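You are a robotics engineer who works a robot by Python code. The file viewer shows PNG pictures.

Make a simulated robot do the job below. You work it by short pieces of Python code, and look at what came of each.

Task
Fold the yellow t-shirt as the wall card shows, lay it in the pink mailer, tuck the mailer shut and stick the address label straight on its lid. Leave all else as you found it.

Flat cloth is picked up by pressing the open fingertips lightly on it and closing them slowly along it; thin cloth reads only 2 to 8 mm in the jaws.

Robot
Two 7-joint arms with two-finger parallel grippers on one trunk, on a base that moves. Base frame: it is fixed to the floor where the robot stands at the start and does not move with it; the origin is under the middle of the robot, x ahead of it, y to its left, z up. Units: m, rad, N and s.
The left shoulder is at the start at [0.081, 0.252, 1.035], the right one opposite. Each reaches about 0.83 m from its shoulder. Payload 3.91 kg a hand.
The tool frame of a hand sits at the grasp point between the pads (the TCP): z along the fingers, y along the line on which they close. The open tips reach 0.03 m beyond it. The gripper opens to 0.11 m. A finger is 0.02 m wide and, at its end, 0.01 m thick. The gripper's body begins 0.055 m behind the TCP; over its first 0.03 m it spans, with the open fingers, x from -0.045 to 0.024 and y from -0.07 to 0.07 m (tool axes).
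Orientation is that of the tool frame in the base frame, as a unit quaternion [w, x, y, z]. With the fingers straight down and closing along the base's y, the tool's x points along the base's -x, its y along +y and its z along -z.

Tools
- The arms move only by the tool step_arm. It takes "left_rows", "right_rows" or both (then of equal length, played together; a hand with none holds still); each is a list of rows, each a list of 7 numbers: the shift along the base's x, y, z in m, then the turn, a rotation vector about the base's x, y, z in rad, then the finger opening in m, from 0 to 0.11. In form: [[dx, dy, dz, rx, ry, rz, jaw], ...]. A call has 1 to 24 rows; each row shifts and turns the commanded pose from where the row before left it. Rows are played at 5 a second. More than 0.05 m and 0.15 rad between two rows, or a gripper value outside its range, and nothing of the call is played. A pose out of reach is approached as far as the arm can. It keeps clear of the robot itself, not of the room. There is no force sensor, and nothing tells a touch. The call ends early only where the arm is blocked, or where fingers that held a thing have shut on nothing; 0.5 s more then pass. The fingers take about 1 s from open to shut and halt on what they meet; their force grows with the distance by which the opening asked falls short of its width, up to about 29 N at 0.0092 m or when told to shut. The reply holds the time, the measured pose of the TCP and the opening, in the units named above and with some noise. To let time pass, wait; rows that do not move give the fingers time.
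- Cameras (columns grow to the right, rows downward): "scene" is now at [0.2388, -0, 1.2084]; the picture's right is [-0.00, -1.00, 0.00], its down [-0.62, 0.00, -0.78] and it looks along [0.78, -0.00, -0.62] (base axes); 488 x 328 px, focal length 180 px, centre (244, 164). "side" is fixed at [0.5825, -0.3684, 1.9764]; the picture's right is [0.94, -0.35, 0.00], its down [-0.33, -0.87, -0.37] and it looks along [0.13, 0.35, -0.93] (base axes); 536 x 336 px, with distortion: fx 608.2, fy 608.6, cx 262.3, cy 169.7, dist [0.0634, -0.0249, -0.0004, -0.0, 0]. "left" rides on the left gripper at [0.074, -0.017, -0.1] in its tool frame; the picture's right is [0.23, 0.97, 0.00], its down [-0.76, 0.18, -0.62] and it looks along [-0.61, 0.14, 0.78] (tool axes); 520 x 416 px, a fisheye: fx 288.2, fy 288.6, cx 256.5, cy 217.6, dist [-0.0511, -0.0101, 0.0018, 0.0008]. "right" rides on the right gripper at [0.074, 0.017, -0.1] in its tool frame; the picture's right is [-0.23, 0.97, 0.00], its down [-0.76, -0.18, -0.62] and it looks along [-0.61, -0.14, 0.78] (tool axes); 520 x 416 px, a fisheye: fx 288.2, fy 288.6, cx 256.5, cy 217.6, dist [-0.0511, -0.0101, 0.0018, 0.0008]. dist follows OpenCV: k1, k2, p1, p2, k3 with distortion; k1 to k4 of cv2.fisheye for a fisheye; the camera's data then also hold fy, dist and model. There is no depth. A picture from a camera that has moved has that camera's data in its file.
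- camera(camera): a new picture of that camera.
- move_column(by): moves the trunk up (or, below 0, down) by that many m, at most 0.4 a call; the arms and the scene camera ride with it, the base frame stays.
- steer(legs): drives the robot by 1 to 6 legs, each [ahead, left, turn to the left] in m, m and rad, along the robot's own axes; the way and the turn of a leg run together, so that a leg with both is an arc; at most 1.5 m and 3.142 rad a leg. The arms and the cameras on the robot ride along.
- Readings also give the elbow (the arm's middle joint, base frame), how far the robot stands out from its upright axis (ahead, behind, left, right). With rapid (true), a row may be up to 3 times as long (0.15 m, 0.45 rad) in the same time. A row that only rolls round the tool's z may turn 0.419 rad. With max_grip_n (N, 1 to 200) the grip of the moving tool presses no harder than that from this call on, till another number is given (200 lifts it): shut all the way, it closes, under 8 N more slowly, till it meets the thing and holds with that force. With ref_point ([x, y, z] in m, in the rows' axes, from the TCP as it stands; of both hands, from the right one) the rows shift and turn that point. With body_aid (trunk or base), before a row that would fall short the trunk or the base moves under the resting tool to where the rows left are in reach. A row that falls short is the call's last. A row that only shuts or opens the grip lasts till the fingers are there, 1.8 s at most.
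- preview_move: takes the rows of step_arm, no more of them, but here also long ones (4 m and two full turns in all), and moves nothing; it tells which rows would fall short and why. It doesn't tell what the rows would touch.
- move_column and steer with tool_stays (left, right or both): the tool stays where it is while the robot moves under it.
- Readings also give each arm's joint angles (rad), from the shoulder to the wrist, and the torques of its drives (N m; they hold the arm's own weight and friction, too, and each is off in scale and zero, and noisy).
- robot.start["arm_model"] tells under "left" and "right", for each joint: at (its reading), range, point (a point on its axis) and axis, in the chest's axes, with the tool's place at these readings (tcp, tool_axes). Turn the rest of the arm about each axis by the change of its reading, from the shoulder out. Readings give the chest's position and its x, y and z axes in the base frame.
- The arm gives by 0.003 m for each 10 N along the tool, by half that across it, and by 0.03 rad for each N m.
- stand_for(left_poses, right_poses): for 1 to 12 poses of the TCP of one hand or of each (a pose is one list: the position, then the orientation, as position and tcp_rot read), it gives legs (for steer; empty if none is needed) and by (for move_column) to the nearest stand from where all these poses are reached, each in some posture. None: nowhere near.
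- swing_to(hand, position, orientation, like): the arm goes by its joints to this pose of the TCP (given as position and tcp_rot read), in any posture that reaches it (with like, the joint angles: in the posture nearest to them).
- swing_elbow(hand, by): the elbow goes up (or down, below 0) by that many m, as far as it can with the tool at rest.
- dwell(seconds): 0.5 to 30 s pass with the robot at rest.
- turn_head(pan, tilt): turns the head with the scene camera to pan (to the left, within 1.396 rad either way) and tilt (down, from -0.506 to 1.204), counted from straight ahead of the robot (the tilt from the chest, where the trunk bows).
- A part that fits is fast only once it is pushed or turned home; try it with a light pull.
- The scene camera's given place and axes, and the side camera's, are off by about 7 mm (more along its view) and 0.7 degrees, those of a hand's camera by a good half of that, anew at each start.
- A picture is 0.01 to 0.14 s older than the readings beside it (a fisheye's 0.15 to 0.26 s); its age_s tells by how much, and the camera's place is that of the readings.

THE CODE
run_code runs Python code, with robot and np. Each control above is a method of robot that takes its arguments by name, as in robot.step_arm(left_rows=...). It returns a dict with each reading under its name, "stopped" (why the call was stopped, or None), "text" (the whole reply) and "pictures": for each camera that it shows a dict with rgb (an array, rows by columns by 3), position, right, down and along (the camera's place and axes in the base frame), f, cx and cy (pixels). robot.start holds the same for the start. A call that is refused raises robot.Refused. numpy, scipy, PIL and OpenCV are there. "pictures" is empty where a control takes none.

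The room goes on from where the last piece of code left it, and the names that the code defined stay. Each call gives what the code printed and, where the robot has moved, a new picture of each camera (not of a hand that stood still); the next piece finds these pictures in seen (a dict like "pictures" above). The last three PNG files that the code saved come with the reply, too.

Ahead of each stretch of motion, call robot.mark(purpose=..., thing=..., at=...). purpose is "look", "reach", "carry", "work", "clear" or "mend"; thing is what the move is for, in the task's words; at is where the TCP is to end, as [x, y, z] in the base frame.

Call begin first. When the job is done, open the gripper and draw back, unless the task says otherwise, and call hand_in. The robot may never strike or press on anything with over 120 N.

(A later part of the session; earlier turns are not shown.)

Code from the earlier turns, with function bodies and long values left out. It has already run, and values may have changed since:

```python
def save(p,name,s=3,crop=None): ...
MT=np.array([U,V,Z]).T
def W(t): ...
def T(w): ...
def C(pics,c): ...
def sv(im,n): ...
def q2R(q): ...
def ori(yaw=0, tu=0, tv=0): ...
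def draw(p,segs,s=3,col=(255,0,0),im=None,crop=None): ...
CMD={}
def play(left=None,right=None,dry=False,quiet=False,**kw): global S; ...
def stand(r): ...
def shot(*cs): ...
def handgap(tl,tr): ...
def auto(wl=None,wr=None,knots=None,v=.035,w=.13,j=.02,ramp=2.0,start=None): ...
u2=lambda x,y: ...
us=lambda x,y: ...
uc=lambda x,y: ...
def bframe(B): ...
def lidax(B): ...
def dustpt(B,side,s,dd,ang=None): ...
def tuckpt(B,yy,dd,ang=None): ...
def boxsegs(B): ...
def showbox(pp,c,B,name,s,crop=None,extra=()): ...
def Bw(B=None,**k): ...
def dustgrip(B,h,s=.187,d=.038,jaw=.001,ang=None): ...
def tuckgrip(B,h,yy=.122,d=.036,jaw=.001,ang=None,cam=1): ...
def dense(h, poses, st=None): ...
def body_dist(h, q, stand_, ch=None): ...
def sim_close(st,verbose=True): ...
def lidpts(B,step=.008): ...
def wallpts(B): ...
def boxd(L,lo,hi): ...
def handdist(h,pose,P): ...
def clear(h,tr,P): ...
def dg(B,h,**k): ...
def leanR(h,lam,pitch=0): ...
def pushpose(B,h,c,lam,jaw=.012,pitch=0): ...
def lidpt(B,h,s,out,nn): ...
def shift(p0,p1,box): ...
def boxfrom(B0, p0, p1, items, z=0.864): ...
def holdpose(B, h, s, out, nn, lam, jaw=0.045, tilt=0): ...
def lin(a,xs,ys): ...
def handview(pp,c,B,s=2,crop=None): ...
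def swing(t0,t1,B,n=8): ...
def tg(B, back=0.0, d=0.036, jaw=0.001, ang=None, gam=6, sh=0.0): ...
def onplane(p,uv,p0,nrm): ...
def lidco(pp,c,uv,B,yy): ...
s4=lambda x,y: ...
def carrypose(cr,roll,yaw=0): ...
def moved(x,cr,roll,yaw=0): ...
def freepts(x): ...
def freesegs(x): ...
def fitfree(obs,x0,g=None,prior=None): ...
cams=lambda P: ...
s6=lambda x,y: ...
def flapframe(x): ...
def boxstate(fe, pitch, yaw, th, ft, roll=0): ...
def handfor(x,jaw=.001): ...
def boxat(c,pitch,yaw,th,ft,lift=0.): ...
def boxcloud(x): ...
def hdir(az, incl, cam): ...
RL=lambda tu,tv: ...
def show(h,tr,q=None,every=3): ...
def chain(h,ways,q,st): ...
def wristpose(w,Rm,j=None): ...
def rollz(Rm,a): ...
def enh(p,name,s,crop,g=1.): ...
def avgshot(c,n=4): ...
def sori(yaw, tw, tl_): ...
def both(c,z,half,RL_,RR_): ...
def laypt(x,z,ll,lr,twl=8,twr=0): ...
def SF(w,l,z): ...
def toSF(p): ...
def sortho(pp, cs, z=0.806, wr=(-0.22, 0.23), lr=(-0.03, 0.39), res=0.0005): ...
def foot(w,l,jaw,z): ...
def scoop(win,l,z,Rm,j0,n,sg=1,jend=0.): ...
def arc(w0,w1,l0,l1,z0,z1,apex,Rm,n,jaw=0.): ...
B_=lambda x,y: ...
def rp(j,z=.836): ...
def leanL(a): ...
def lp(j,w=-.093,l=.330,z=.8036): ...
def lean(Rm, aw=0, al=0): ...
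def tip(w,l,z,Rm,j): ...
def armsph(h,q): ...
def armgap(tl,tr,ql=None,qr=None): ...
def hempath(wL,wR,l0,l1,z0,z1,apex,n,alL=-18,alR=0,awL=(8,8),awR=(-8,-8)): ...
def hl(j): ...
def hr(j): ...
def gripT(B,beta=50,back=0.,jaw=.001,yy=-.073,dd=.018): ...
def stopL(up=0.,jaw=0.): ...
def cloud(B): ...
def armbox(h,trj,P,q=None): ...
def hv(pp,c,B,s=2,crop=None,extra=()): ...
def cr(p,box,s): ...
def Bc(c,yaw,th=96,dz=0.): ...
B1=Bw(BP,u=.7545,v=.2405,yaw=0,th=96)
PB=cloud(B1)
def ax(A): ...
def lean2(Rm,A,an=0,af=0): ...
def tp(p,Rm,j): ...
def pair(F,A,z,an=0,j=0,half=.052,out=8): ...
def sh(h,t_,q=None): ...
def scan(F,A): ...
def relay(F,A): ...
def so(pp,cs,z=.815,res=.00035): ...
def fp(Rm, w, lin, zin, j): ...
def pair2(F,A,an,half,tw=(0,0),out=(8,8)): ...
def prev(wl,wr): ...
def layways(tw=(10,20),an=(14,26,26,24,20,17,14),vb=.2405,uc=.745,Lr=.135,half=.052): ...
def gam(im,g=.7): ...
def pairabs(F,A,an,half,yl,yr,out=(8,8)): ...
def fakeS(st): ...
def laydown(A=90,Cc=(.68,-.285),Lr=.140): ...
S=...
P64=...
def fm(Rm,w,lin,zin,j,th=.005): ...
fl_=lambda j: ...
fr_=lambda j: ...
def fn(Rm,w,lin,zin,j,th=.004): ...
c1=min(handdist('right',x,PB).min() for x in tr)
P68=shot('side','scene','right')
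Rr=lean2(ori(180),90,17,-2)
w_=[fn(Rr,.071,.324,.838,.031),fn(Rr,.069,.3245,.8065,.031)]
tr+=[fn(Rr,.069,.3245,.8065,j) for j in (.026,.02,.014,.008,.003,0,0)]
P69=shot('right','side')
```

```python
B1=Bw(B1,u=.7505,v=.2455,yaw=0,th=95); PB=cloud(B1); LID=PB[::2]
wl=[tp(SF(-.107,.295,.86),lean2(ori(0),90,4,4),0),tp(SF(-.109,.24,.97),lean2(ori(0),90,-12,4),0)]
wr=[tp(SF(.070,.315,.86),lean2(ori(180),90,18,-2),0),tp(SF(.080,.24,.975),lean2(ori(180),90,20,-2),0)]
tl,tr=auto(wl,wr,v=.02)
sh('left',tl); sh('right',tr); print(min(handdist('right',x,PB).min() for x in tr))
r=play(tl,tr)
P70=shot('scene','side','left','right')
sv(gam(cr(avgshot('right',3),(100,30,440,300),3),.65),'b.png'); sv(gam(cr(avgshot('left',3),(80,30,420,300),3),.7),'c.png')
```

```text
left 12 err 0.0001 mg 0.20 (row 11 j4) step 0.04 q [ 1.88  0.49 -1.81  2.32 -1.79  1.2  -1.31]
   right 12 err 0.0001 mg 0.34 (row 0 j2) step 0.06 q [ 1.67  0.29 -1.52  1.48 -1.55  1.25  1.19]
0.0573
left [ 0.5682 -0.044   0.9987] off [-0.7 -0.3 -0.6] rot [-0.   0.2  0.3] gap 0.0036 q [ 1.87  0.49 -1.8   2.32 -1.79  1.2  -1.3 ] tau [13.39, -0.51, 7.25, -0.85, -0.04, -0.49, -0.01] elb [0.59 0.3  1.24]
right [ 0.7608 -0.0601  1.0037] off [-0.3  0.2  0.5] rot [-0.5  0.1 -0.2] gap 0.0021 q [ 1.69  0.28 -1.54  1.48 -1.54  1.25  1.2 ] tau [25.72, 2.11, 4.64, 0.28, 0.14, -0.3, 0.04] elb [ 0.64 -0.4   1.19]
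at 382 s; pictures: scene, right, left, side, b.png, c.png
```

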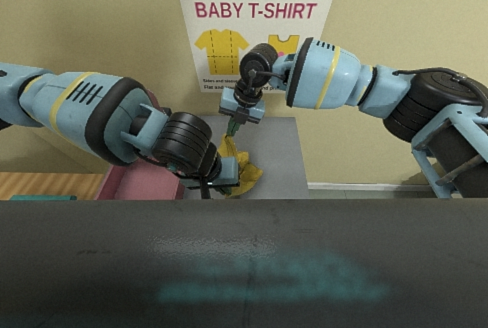

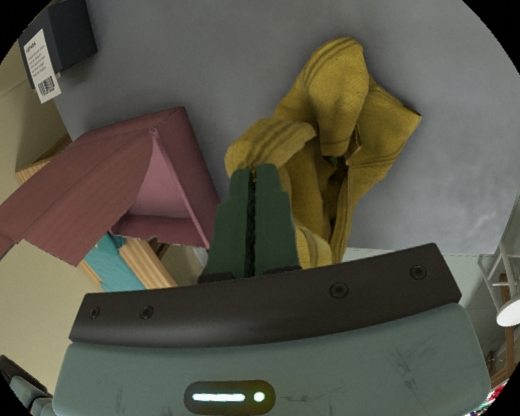

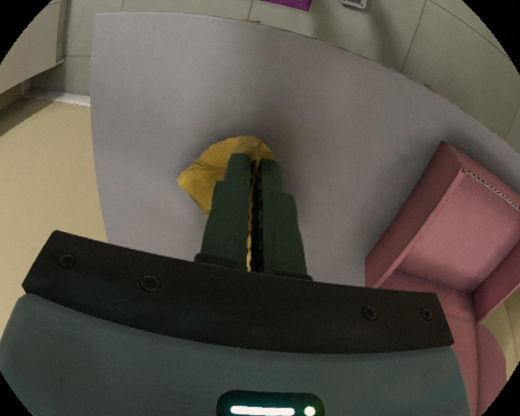

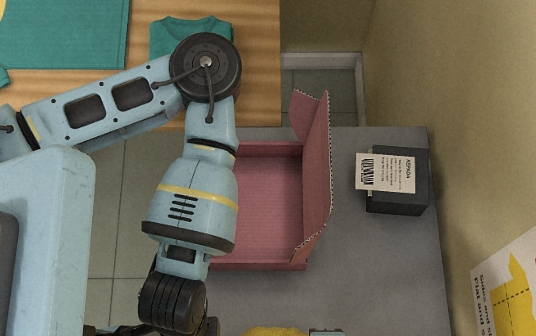

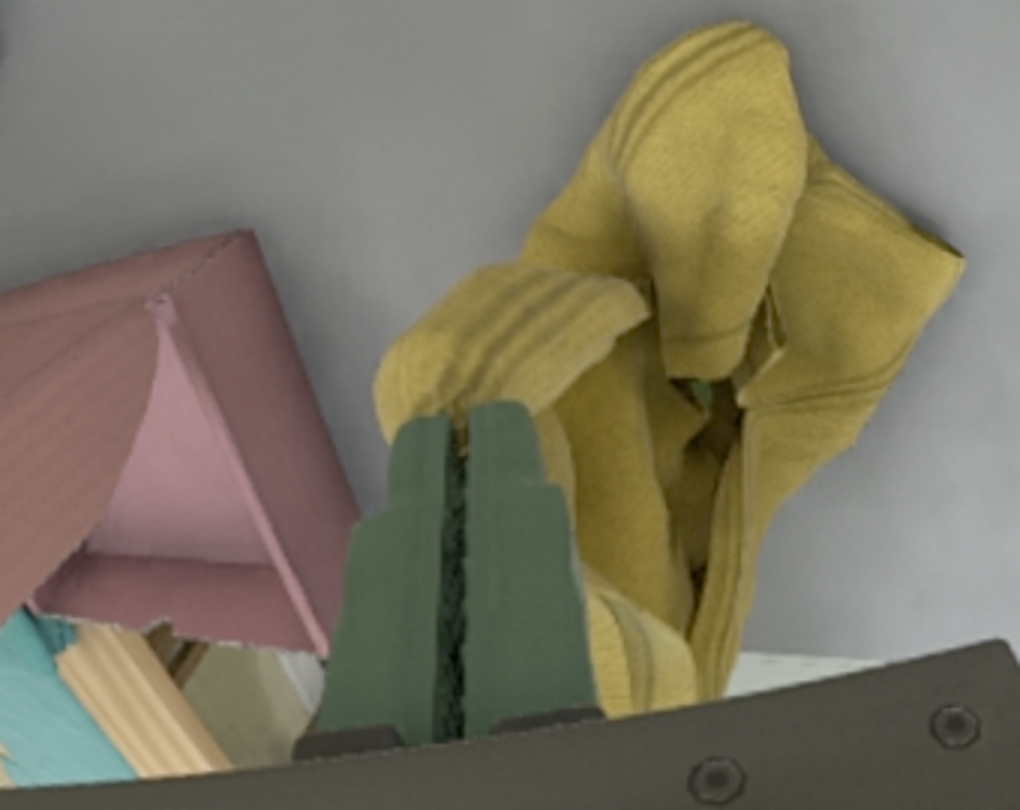

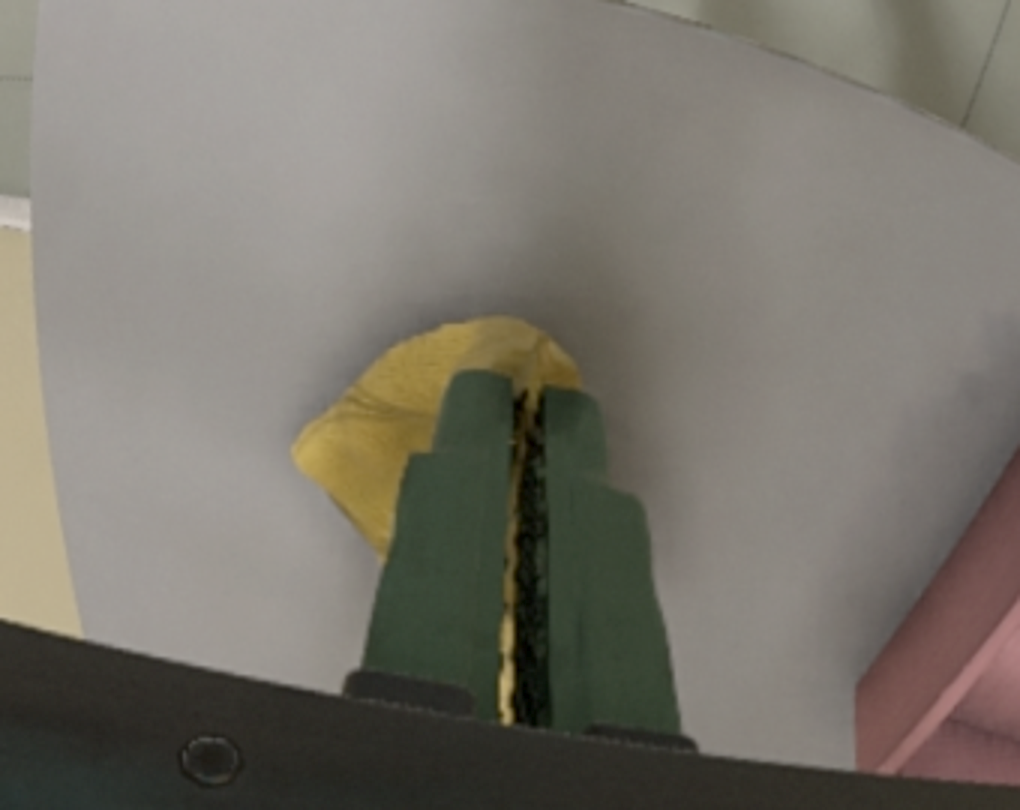

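```python
import inspect
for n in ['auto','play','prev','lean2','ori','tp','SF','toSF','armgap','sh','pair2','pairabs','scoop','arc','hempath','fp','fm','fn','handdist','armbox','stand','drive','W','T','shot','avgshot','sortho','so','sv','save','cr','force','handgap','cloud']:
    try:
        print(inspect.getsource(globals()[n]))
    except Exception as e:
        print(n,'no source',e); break
P71=shot('scene','side','left','right')
print(type(P71),P71.keys())
save(P71['scene'],'a.png',2); save(P71['left'],'b.png',2); save(P71['right'],'c.png',2)
```

```text
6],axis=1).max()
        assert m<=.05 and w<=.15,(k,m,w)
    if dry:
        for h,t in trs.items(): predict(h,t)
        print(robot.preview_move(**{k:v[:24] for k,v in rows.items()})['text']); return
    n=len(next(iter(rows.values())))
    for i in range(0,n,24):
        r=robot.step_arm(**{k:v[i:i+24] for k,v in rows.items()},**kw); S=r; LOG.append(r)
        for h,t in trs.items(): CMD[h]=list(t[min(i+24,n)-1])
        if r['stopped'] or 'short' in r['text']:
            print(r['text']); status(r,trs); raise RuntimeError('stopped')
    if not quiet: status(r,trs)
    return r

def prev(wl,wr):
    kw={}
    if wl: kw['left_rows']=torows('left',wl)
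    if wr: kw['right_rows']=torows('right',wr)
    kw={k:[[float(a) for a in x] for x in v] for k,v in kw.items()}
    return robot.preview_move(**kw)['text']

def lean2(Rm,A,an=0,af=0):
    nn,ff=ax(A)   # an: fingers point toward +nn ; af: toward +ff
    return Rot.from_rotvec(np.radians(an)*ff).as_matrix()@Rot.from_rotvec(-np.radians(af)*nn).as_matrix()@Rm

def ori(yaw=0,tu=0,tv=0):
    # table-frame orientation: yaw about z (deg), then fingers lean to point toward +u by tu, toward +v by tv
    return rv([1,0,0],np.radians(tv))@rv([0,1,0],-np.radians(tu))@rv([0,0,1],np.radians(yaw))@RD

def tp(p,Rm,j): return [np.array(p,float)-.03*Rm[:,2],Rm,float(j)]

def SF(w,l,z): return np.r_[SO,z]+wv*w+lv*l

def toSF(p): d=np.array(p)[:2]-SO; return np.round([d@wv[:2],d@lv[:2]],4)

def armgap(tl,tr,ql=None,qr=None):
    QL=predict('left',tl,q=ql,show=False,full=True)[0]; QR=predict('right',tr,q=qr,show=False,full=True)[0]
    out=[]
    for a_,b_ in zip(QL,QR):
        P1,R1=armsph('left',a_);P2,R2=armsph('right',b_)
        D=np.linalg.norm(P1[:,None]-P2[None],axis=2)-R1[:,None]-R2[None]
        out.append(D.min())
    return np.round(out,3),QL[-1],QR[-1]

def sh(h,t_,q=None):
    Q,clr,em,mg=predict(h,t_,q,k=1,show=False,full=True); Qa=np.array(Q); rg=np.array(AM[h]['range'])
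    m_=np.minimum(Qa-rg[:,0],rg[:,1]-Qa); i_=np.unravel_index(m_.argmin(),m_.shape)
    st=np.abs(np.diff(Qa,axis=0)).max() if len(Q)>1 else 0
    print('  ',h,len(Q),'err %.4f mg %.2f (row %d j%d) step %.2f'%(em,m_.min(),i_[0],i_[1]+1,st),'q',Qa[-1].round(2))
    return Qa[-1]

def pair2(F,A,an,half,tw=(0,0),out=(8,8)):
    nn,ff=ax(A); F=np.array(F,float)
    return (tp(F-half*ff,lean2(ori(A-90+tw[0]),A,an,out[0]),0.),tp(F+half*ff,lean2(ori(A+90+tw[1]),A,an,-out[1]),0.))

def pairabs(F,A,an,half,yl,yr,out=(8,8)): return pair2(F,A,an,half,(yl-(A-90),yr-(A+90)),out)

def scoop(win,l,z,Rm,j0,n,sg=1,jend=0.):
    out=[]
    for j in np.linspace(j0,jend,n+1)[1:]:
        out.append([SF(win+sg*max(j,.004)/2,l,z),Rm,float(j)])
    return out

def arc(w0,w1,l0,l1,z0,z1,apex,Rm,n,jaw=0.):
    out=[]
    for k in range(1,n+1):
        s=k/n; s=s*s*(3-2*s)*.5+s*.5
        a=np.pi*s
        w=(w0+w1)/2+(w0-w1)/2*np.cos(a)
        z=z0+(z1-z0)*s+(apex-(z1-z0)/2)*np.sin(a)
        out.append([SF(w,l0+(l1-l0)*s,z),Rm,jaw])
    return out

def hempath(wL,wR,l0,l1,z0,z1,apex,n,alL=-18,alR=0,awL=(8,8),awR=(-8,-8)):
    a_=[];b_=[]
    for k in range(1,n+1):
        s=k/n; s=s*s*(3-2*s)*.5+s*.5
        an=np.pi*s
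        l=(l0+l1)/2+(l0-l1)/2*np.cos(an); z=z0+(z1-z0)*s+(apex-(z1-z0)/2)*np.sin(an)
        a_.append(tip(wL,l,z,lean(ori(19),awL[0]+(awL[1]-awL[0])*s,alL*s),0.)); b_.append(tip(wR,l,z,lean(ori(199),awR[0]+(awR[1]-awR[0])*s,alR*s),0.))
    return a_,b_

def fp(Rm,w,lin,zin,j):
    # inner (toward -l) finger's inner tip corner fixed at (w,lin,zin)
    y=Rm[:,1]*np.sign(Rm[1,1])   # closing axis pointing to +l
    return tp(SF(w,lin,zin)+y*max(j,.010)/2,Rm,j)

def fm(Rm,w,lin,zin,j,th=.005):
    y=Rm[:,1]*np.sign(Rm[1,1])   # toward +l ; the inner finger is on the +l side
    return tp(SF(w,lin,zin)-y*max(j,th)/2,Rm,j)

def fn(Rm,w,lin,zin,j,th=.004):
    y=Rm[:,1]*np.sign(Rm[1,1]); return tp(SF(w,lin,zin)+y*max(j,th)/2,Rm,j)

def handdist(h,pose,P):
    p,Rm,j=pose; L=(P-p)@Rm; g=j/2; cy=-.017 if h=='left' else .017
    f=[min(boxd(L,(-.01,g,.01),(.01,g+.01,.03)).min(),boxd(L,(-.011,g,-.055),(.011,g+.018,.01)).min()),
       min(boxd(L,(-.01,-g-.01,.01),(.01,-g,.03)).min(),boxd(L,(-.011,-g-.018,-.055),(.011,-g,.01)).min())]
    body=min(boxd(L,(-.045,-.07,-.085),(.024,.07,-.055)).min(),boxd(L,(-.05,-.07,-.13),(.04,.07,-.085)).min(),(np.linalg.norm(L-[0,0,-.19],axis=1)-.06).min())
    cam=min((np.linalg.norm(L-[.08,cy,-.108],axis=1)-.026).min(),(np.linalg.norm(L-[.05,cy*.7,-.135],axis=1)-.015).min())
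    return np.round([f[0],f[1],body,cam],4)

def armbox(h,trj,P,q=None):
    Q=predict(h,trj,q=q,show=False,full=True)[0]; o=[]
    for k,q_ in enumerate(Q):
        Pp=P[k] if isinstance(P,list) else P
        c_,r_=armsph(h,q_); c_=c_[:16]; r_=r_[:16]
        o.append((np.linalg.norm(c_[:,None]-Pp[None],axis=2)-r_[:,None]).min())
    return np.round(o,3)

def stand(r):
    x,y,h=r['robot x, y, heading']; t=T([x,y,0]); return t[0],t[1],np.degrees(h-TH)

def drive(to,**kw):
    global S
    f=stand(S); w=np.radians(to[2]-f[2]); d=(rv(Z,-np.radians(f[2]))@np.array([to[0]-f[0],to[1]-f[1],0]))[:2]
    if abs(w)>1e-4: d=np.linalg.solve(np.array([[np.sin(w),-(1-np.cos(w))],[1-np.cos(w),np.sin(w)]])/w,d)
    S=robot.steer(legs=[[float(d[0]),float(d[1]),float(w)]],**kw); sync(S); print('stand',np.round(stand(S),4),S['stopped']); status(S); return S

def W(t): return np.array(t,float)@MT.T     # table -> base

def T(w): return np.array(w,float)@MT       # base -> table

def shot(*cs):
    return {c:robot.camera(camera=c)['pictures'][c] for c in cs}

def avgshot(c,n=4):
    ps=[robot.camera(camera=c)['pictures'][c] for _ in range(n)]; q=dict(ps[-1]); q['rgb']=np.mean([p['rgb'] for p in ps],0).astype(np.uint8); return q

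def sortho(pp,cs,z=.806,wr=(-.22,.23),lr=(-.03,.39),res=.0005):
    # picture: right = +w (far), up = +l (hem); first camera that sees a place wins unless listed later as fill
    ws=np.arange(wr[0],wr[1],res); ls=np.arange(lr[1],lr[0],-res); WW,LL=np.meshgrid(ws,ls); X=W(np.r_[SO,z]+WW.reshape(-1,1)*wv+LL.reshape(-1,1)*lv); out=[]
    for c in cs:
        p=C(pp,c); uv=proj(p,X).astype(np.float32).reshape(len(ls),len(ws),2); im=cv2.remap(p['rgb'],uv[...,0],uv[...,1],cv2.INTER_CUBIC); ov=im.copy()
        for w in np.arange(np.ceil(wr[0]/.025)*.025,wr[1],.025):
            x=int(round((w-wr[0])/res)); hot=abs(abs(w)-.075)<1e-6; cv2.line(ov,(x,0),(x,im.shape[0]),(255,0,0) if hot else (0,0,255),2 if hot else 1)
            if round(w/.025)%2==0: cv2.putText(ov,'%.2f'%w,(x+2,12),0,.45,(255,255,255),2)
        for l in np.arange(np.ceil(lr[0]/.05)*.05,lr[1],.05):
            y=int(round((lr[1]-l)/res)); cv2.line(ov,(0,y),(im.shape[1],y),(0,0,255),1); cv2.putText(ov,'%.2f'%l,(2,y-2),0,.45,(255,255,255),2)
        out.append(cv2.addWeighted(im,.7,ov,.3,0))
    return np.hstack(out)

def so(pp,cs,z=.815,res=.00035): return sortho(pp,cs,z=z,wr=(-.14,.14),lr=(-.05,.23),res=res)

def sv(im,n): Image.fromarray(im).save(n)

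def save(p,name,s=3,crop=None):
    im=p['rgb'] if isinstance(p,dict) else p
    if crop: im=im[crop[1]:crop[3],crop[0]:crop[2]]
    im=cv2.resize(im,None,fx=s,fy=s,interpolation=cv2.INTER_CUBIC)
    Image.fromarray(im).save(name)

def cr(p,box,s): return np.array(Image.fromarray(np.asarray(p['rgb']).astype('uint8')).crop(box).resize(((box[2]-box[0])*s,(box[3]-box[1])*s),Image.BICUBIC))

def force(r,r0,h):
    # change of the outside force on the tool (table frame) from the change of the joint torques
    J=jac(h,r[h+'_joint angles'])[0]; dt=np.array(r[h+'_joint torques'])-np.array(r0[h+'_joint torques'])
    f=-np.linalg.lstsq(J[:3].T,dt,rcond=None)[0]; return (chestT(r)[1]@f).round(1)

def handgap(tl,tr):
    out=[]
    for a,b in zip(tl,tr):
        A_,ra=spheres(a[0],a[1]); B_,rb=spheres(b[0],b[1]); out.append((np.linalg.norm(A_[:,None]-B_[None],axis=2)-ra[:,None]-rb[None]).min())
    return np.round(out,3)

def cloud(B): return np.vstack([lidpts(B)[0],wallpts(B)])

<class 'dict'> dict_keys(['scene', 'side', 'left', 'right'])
at 384 s; pictures: a.png, b.png, c.png
```

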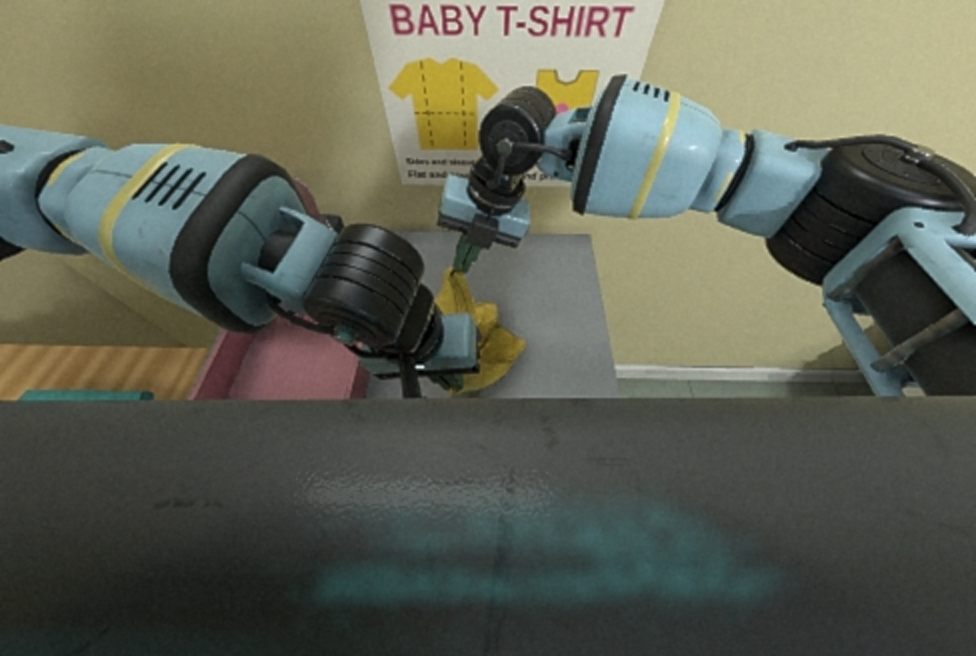

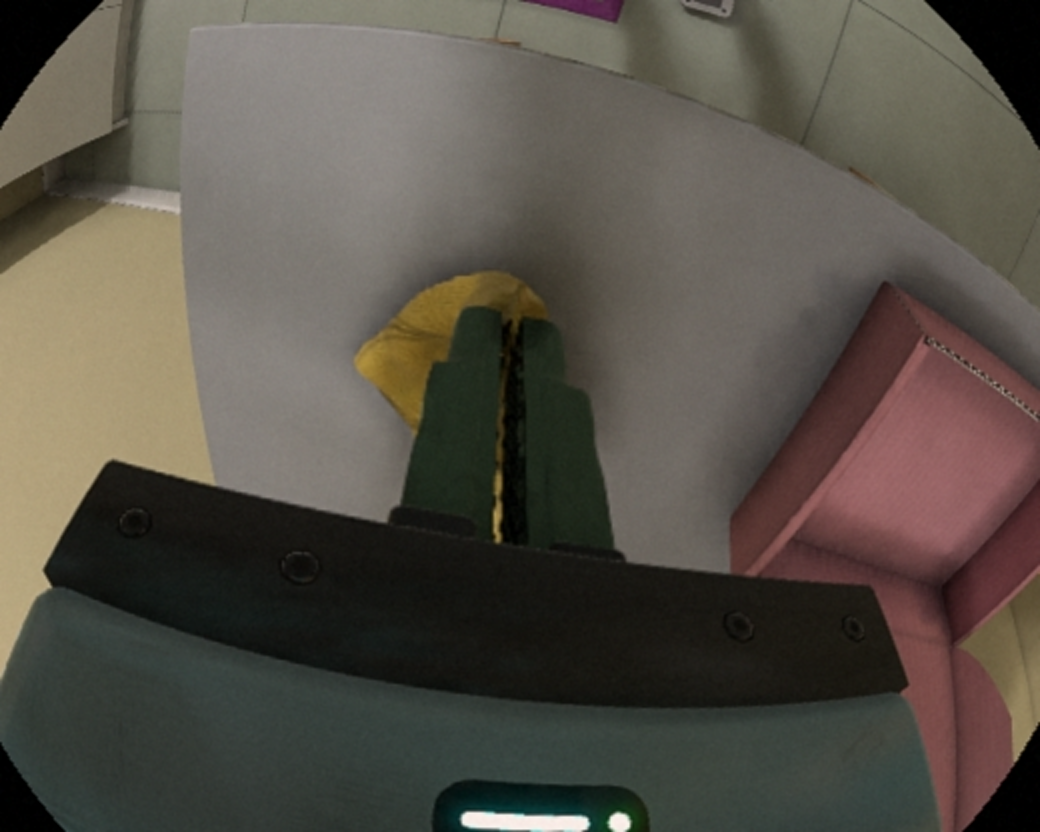

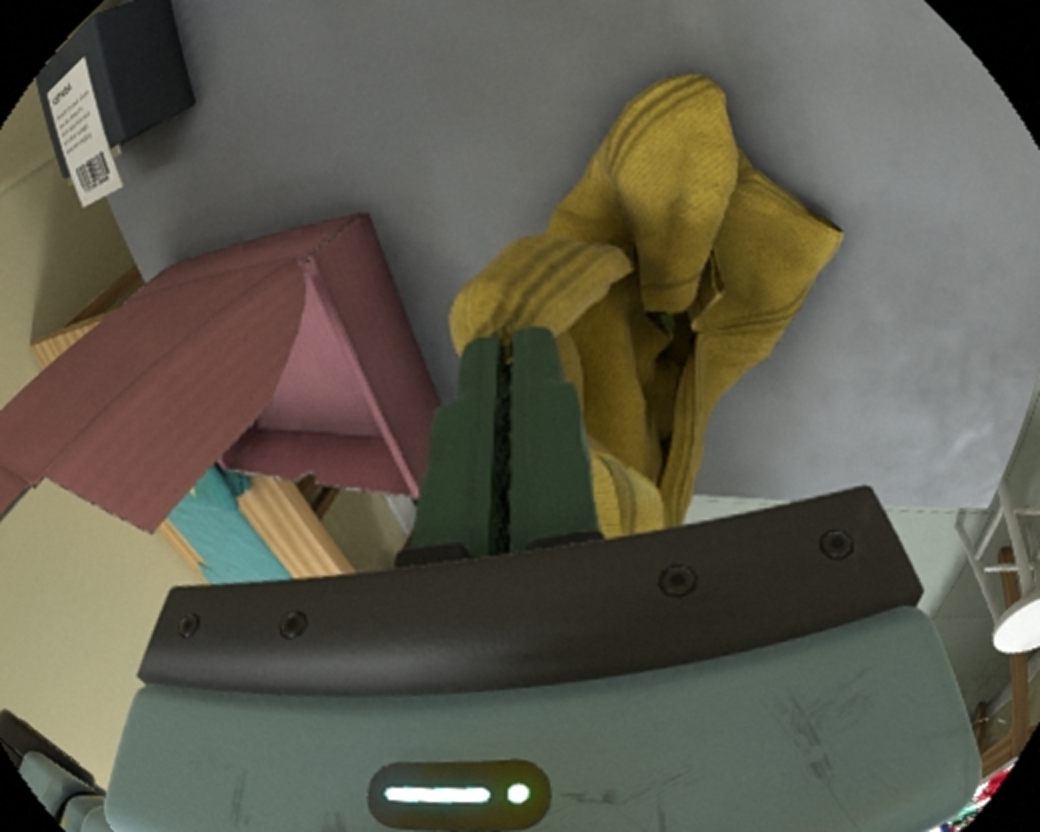

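```python
def HL(u,v,z,an,af=4,j=0.,yaw=0): return tp([u,v,z],lean2(ori(yaw),90,an,af),j)
def HR(u,v,z,an,af=-2,j=0.,yaw=180): return tp([u,v,z],lean2(ori(yaw),90,an,af),j)
wl=[HL(.572,-.09,1.06,-24),HL(.572,-.17,1.15,-38),HL(.572,-.26,1.19,-45),HL(.572,-.34,1.19,-48)]
wr=[HR(.770,-.09,1.062,22),HR(.782,-.17,1.15,24),HR(.786,-.26,1.19,25),HR(.786,-.34,1.19,25)]
tl,tr=auto(wl,wr,v=.03)
ql=sh('left',tl); qr=sh('right',tr)
print(len(tl),handgap(tl,tr)); print(armgap(tl,tr)[0])
print(armbox('left',tl,PB))
print(prev(wl,wr))
```

```text
left 16 err 0.0000 mg 0.18 (row 2 j4) step 0.07 q [ 2.03 -0.03 -1.42  1.84 -1.7   0.88 -1.13]
   right 16 err 0.0000 mg 0.30 (row 15 j6) step 0.05 q [ 1.95  0.88 -1.29  1.46 -1.15  1.71  0.73]
16 [0.102 0.104 0.106 0.109 0.113 0.116 0.12  0.124 0.127 0.13  0.132 0.134 0.134 0.135 0.136 0.136]
[0.112 0.113 0.116 0.118 0.122 0.125 0.129 0.133 0.136 0.138 0.14  0.142 0.142 0.129 0.115 0.108]
[0.153 0.16  0.167 0.172 0.176 0.178 0.18  0.18  0.179 0.18  0.18  0.179 0.177 0.176 0.176 0.177]
every row is in reach
at 384 s; pictures: scene, side
```

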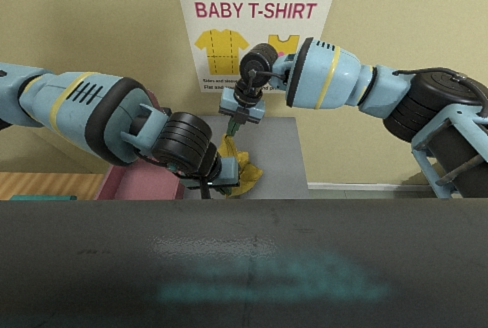

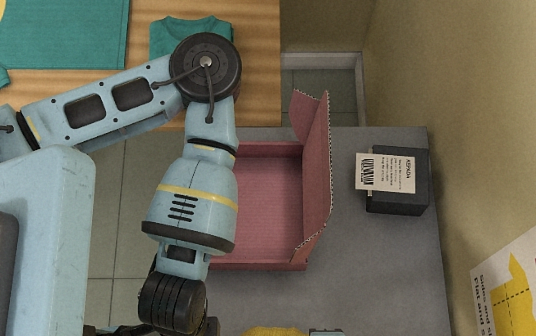

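```python
wl=[HL(.572,-.09,1.06,-24),HL(.572,-.16,1.15,-37),HL(.572,-.24,1.195,-45)]
wr=[HR(.770,-.09,1.062,22),HR(.782,-.16,1.15,24),HR(.786,-.24,1.195,25)]
tl,tr=auto(wl,wr,v=.028)
ql=sh('left',tl); qr=sh('right',tr)
robot.mark(purpose='mend',thing='yellow t-shirt',at=[float(x) for x in W(wl[-1][0])])
play(tl,tr)
P72=shot('scene','side','left','right')
save(P72['scene'],'a.png',2); save(P72['left'],'b.png',2); save(P72['right'],'c.png',2)
```

```text
left 13 err 0.0000 mg 0.18 (row 2 j4) step 0.06 q [ 2.03  0.24 -1.38  2.08 -1.59  0.95 -1.18]
   right 13 err 0.0000 mg 0.38 (row 12 j6) step 0.04 q [ 1.95  0.69 -1.28  1.49 -1.19  1.63  0.92]
left [ 0.5696 -0.2194  1.2161] off [-0.3 -0.5 -0.1] rot [-0.2  0.3  0.1] gap 0.0034 q [ 2.05  0.24 -1.38  2.08 -1.58  0.94 -1.18] tau [13.72, 0.68, 7.91, -3.67, -0.08, -0.95, -0.11] elb [0.61 0.22 1.31]
right [ 0.787  -0.2523  1.2225] off [-0.1  0.3  0.3] rot [-0.2  0.1 -0.5] gap 0.0021 q [ 1.96  0.69 -1.29  1.49 -1.18  1.63  0.93] tau [24.11, 2.29, 4.41, -0.3, 0.28, -0.53, 0.05] elb [ 0.59 -0.53  1.28]
at 390 s; pictures: scene, right, left, side, a.png, b.png, c.png
```

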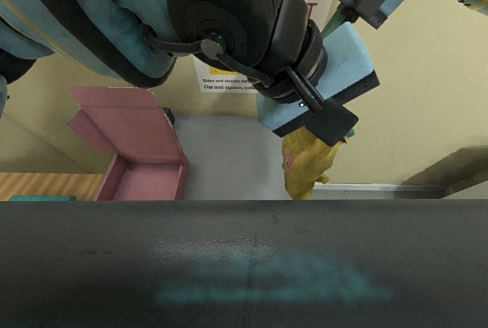

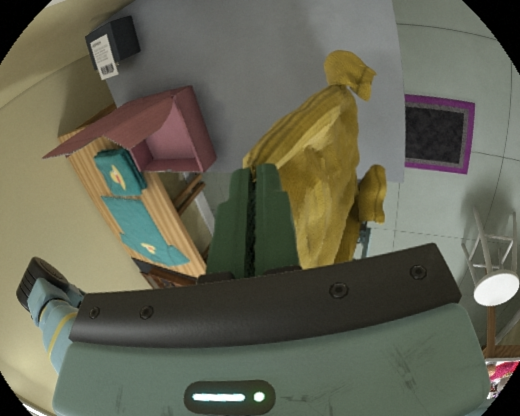

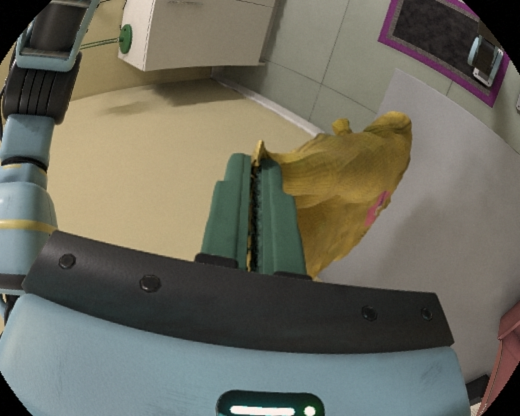

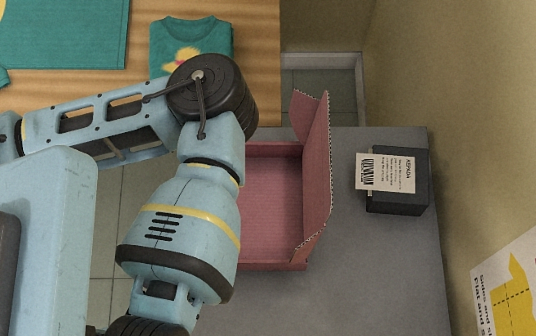

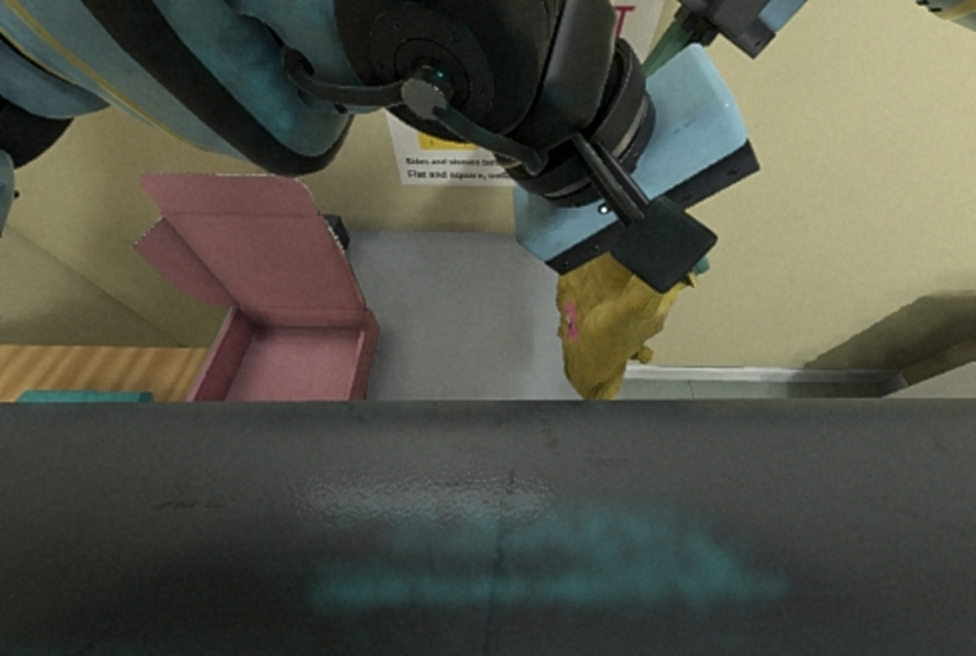

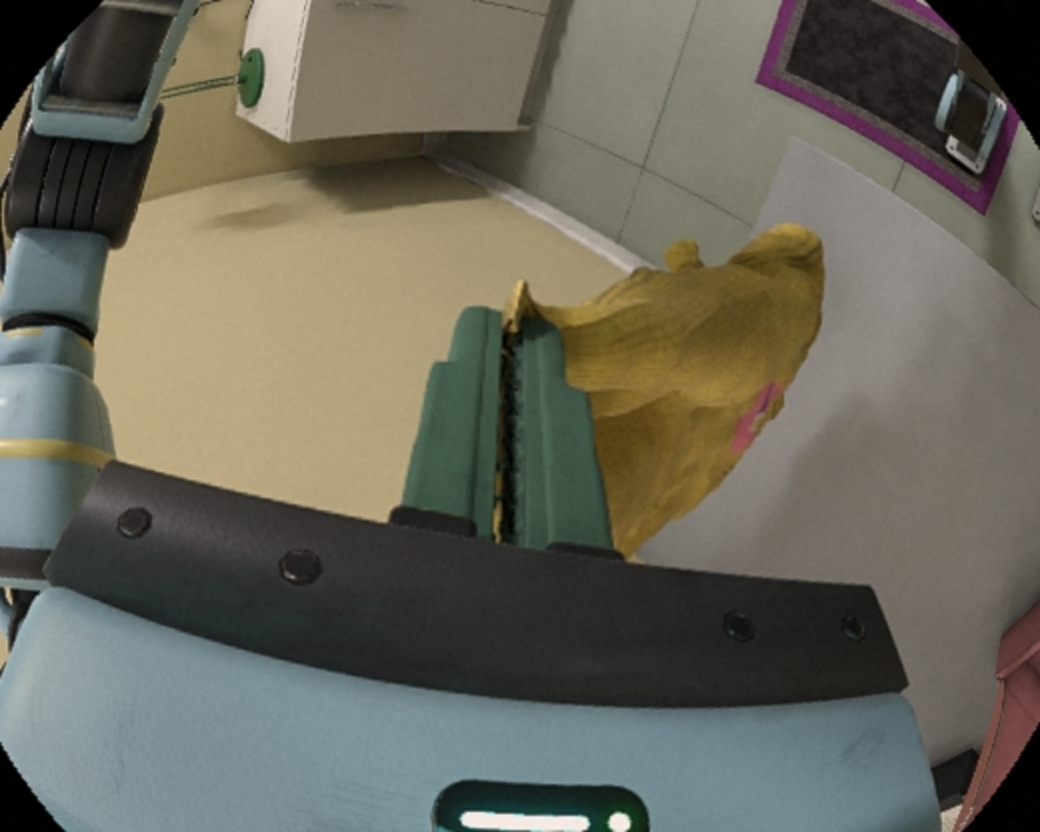

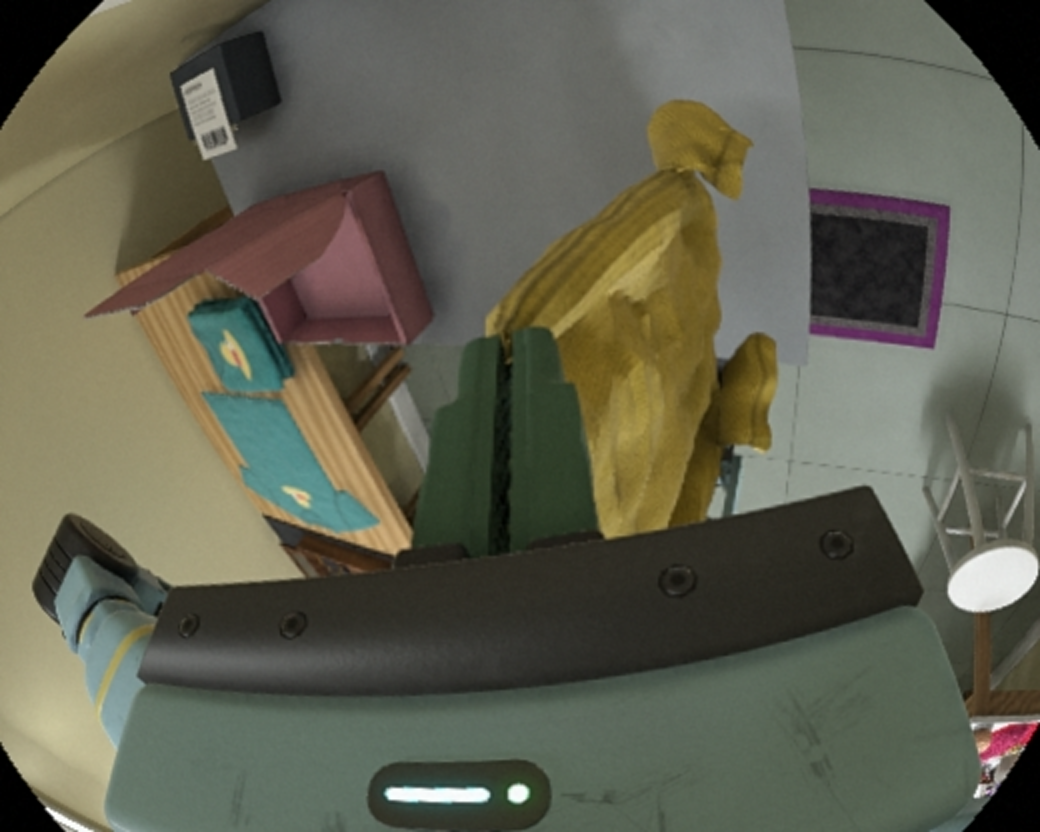

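```python
P72={c:avgshot(c) for c in('scene','left','right')}
sv(gam(cr(P72['scene'],(260,110,370,210),9)) if False else cr(P72['scene'],(260,110,370,210),9),'a.png')
sv(cr(P72['left'],(240,90,440,290),5),'b.png'); sv(cr(P72['right'],(220,30,420,280),4),'c.png')
```

```text
at 391 s; pictures: a.png, b.png, c.png
```

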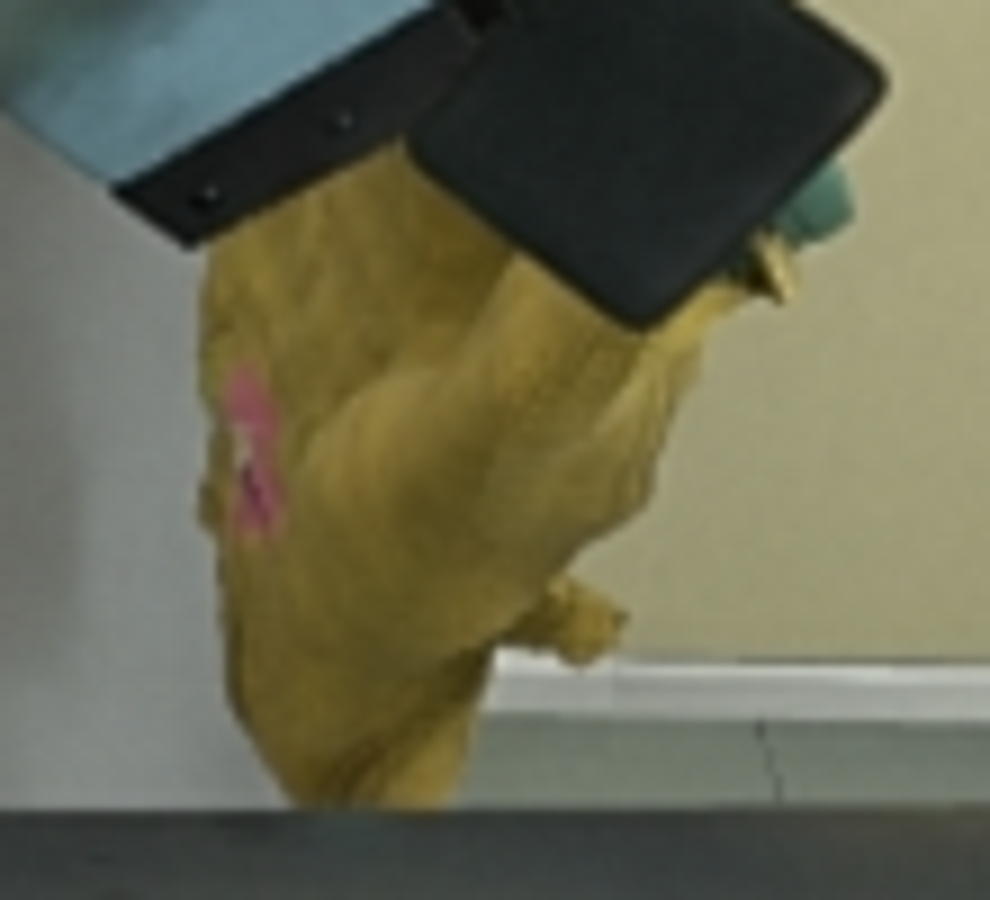

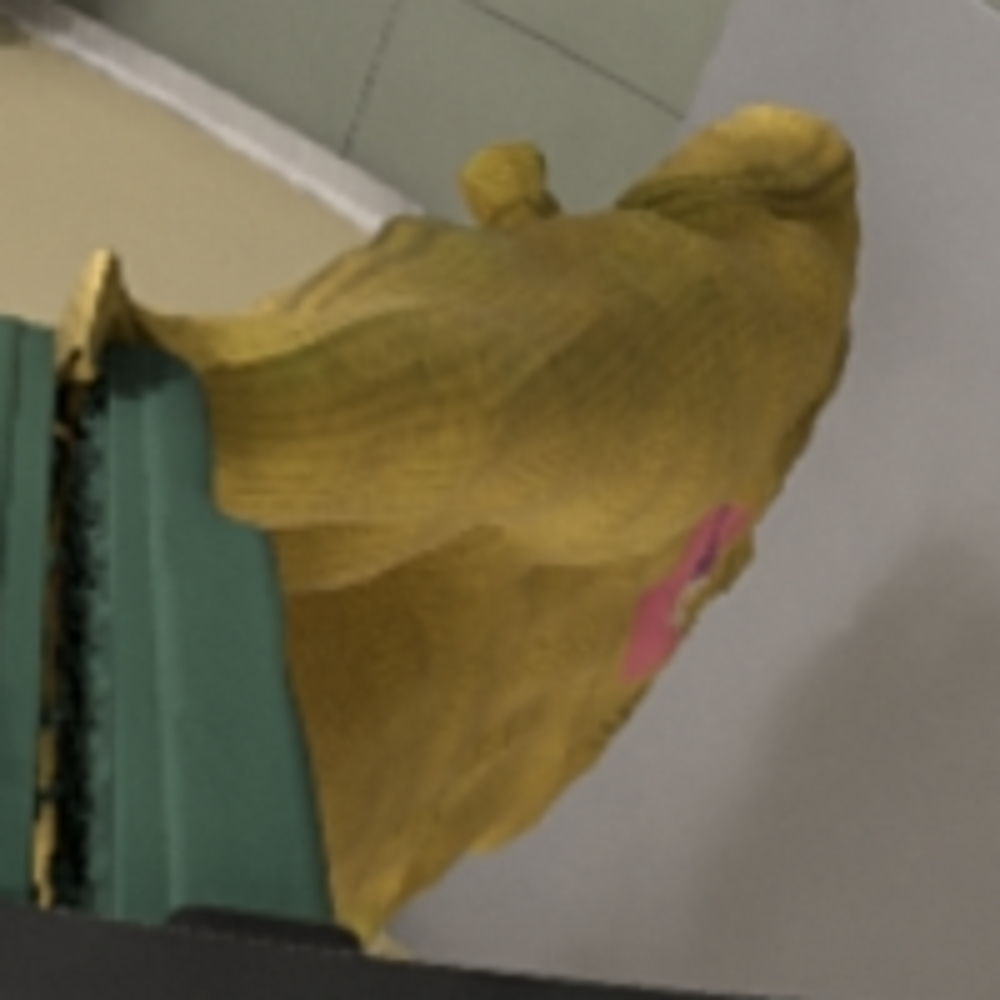

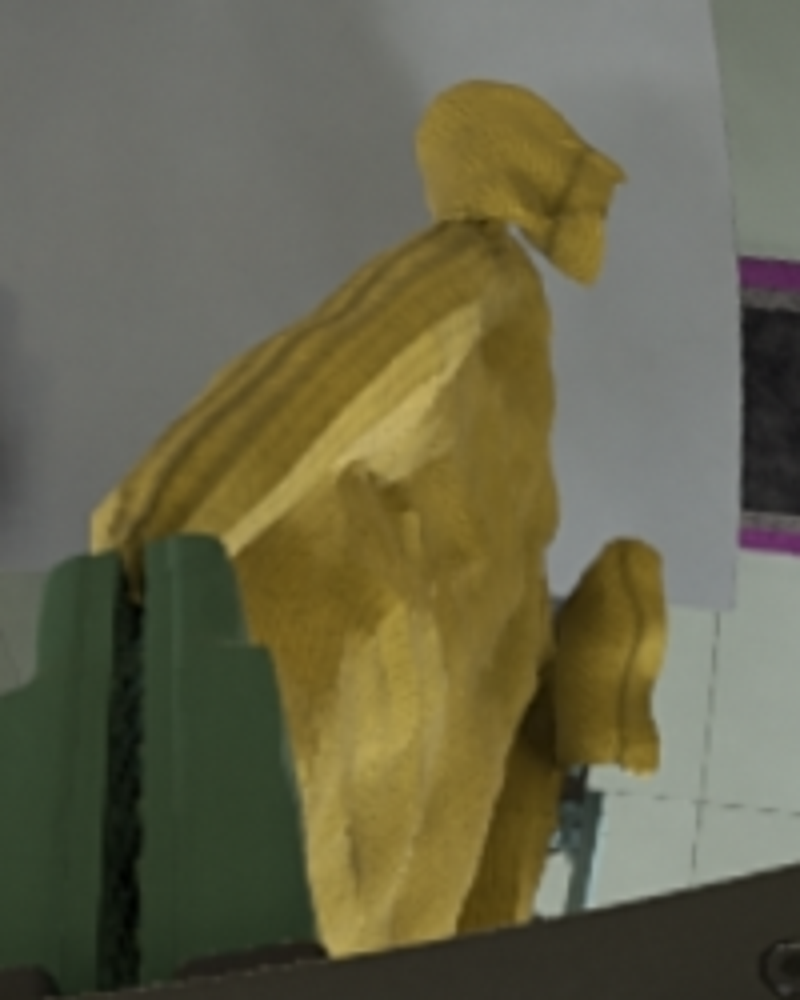

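```python
wl=[HL(.572,-.32,1.185,-47),HL(.572,-.355,1.14,-45),HL(.572,-.345,1.095,-42),HL(.571,-.25,1.055,-34),HL(.570,-.11,.96,-20),HL(.570,-.01,.86,-8),HL(.570,.028,.822,-4)]
wr=[HR(.786,-.32,1.185,25),HR(.786,-.355,1.14,24),HR(.787,-.345,1.095,23),HR(.788,-.25,1.055,22),HR(.789,-.11,.96,22),HR(.790,-.01,.86,22),HR(.790,.028,.822,24)]
tl,tr=auto(wl,wr,v=.026)
ql=sh('left',tl); qr=sh('right',tr)
print(len(tl),handgap(tl,tr)); print(armgap(tl,tr)[0])
print(armbox('left',tl,PB)); print(armbox('right',tr,PB))
print([handdist('left',x,PB) for x in tl[-3:]]); print([handdist('right',x,PB) for x in tr[-6:]])
print(prev(wl,wr))
```

```text
left 28 err 0.0000 mg 0.25 (row 21 j4) step 0.07 q [ 1.78  0.5  -2.23  2.21 -2.14  1.01 -1.28]
   right 28 err 0.0001 mg 0.33 (row 3 j6) step 0.09 q [ 1.42 -0.04 -1.57  0.89 -1.6   1.02  0.87]
28 [0.135 0.135 0.136 0.136 0.135 0.134 0.133 0.133 0.132 0.131 0.131 0.131 0.131 0.131 0.13  0.13  0.13  0.13  0.131 0.131 0.131 0.131 0.132 0.132 0.132 0.132
 0.132 0.132]
[0.142 0.143 0.137 0.121 0.106 0.096 0.095 0.099 0.108 0.121 0.135 0.14  0.14  0.14  0.14  0.14  0.14  0.14  0.14  0.14  0.14  0.141 0.141 0.142 0.142 0.142
 0.142 0.14 ]
[0.182 0.181 0.179 0.176 0.175 0.172 0.166 0.159 0.153 0.15  0.148 0.148 0.149 0.148 0.148 0.148 0.147 0.146 0.145 0.144 0.142 0.138 0.135 0.133 0.131 0.124
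 0.107 0.098]
[0.469 0.487 0.508 0.528 0.541 0.545 0.537 0.524 0.504 0.479 0.454 0.429 0.404 0.381 0.358 0.335 0.313 0.292 0.272 0.252 0.232 0.214 0.197 0.18  0.164 0.149
 0.137 0.13 ]
[array([0.094 , 0.112 , 0.0661, 0.1507]), array([0.0794, 0.0974, 0.0493, 0.1345]), array([0.0718, 0.0898, 0.0405, 0.126 ])]
[array([0.1726, 0.1645, 0.1476, 0.2442]), array([0.1534, 0.1448, 0.1306, 0.2295]), array([0.1357, 0.1267, 0.1135, 0.215 ]), array([0.1185, 0.1096, 0.0974, 0.2019]), array([0.1048, 0.0964, 0.0845, 0.1917]), array([0.0973, 0.0886, 0.0776, 0.1864])]
every row is in reach
at 391 s; pictures: scene, side
```

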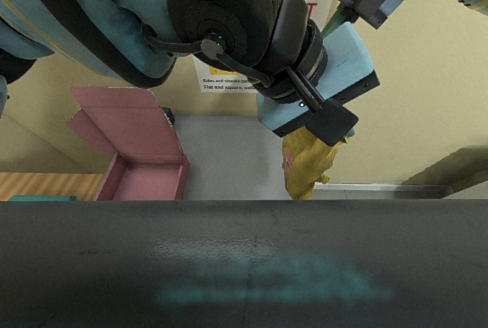

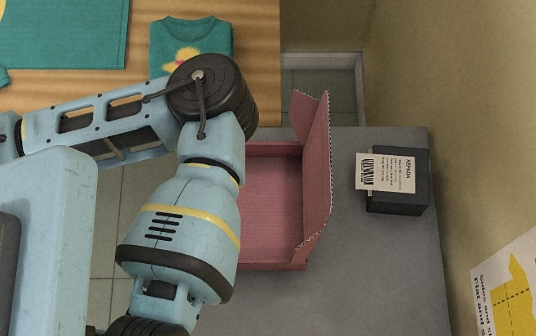

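```python
du=.025
wl=[HL(.572+du*.4,-.32,1.185,-47),HL(.572+du*.8,-.355,1.14,-45),HL(.572+du,-.345,1.095,-42),HL(.571+du,-.25,1.055,-34),HL(.570+du,-.11,.96,-20),HL(.570+du,-.01,.86,-8),HL(.570+du,.026,.824,-4)]
wr=[HR(.786+du*.4,-.32,1.185,25),HR(.786+du*.8,-.355,1.14,24),HR(.787+du,-.345,1.095,23),HR(.788+du,-.25,1.055,22,0),HR(.789+du,-.11,.96,22,3),HR(.790+du,-.01,.86,23,7),HR(.790+du,.026,.824,25,8)]
tl,tr=auto(wl,wr,v=.026)
ql=sh('left',tl); qr=sh('right',tr)
print(len(tl),handgap(tl,tr).min(),armgap(tl,tr)[0].min(),armbox('left',tl,PB).min(),armbox('right',tr,PB).min())
print(handdist('left',tl[-1],PB),handdist('right',tr[-1],PB))
t=prev(wl,wr); print(t)
assert 'every row' in t and handdist('left',tl[-1],PB).min()>.03
robot.mark(purpose='mend',thing='yellow t-shirt',at=[float(x) for x in W(wl[-1][0])])
play(tl,tr)
SO=np.array([.705,-.30])
P73=shot('scene','side','left','right')
save(P73['scene'],'a.png',2); save(P73['left'],'b.png',2); save(P73['right'],'c.png',2)
```

```text
left 28 err 0.0000 mg 0.31 (row 6 j2) step 0.07 q [ 1.78  0.51 -2.19  2.13 -2.07  1.01 -1.38]
   right 28 err 0.0002 mg 0.32 (row 3 j6) step 0.07 q [ 1.43  0.01 -1.61  0.99 -1.77  0.88  1.05]
28 0.111 0.106 0.101 0.134
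[0.074  0.092  0.0427 0.1192] [0.1083 0.0996 0.0781 0.1928]
every row is in reach
left [0.5926 0.0276 0.8534] off [-0.3 -0.5 -0.5] rot [ 0.3  0.2 -0.2] gap 0.0032 q [ 1.78  0.51 -2.19  2.13 -2.06  1.01 -1.39] tau [13.68, -1.01, 5.85, 0.41, 0.12, -0.19, -0.08] elb [0.59 0.3  1.2 ]
right [0.8112 0.0129 0.8514] off [ 0.3 -0.6  0.5] rot [-0.1  0.1 -0.1] gap 0.0021 q [ 1.41  0.   -1.58  0.98 -1.8   0.9   1.04] tau [25.64, 0.51, 3.42, 1.84, 0.04, -0.68, 0.02] elb [ 0.61 -0.31  1.1 ]
at 398 s; pictures: scene, right, left, side, a.png, b.png, c.png
```

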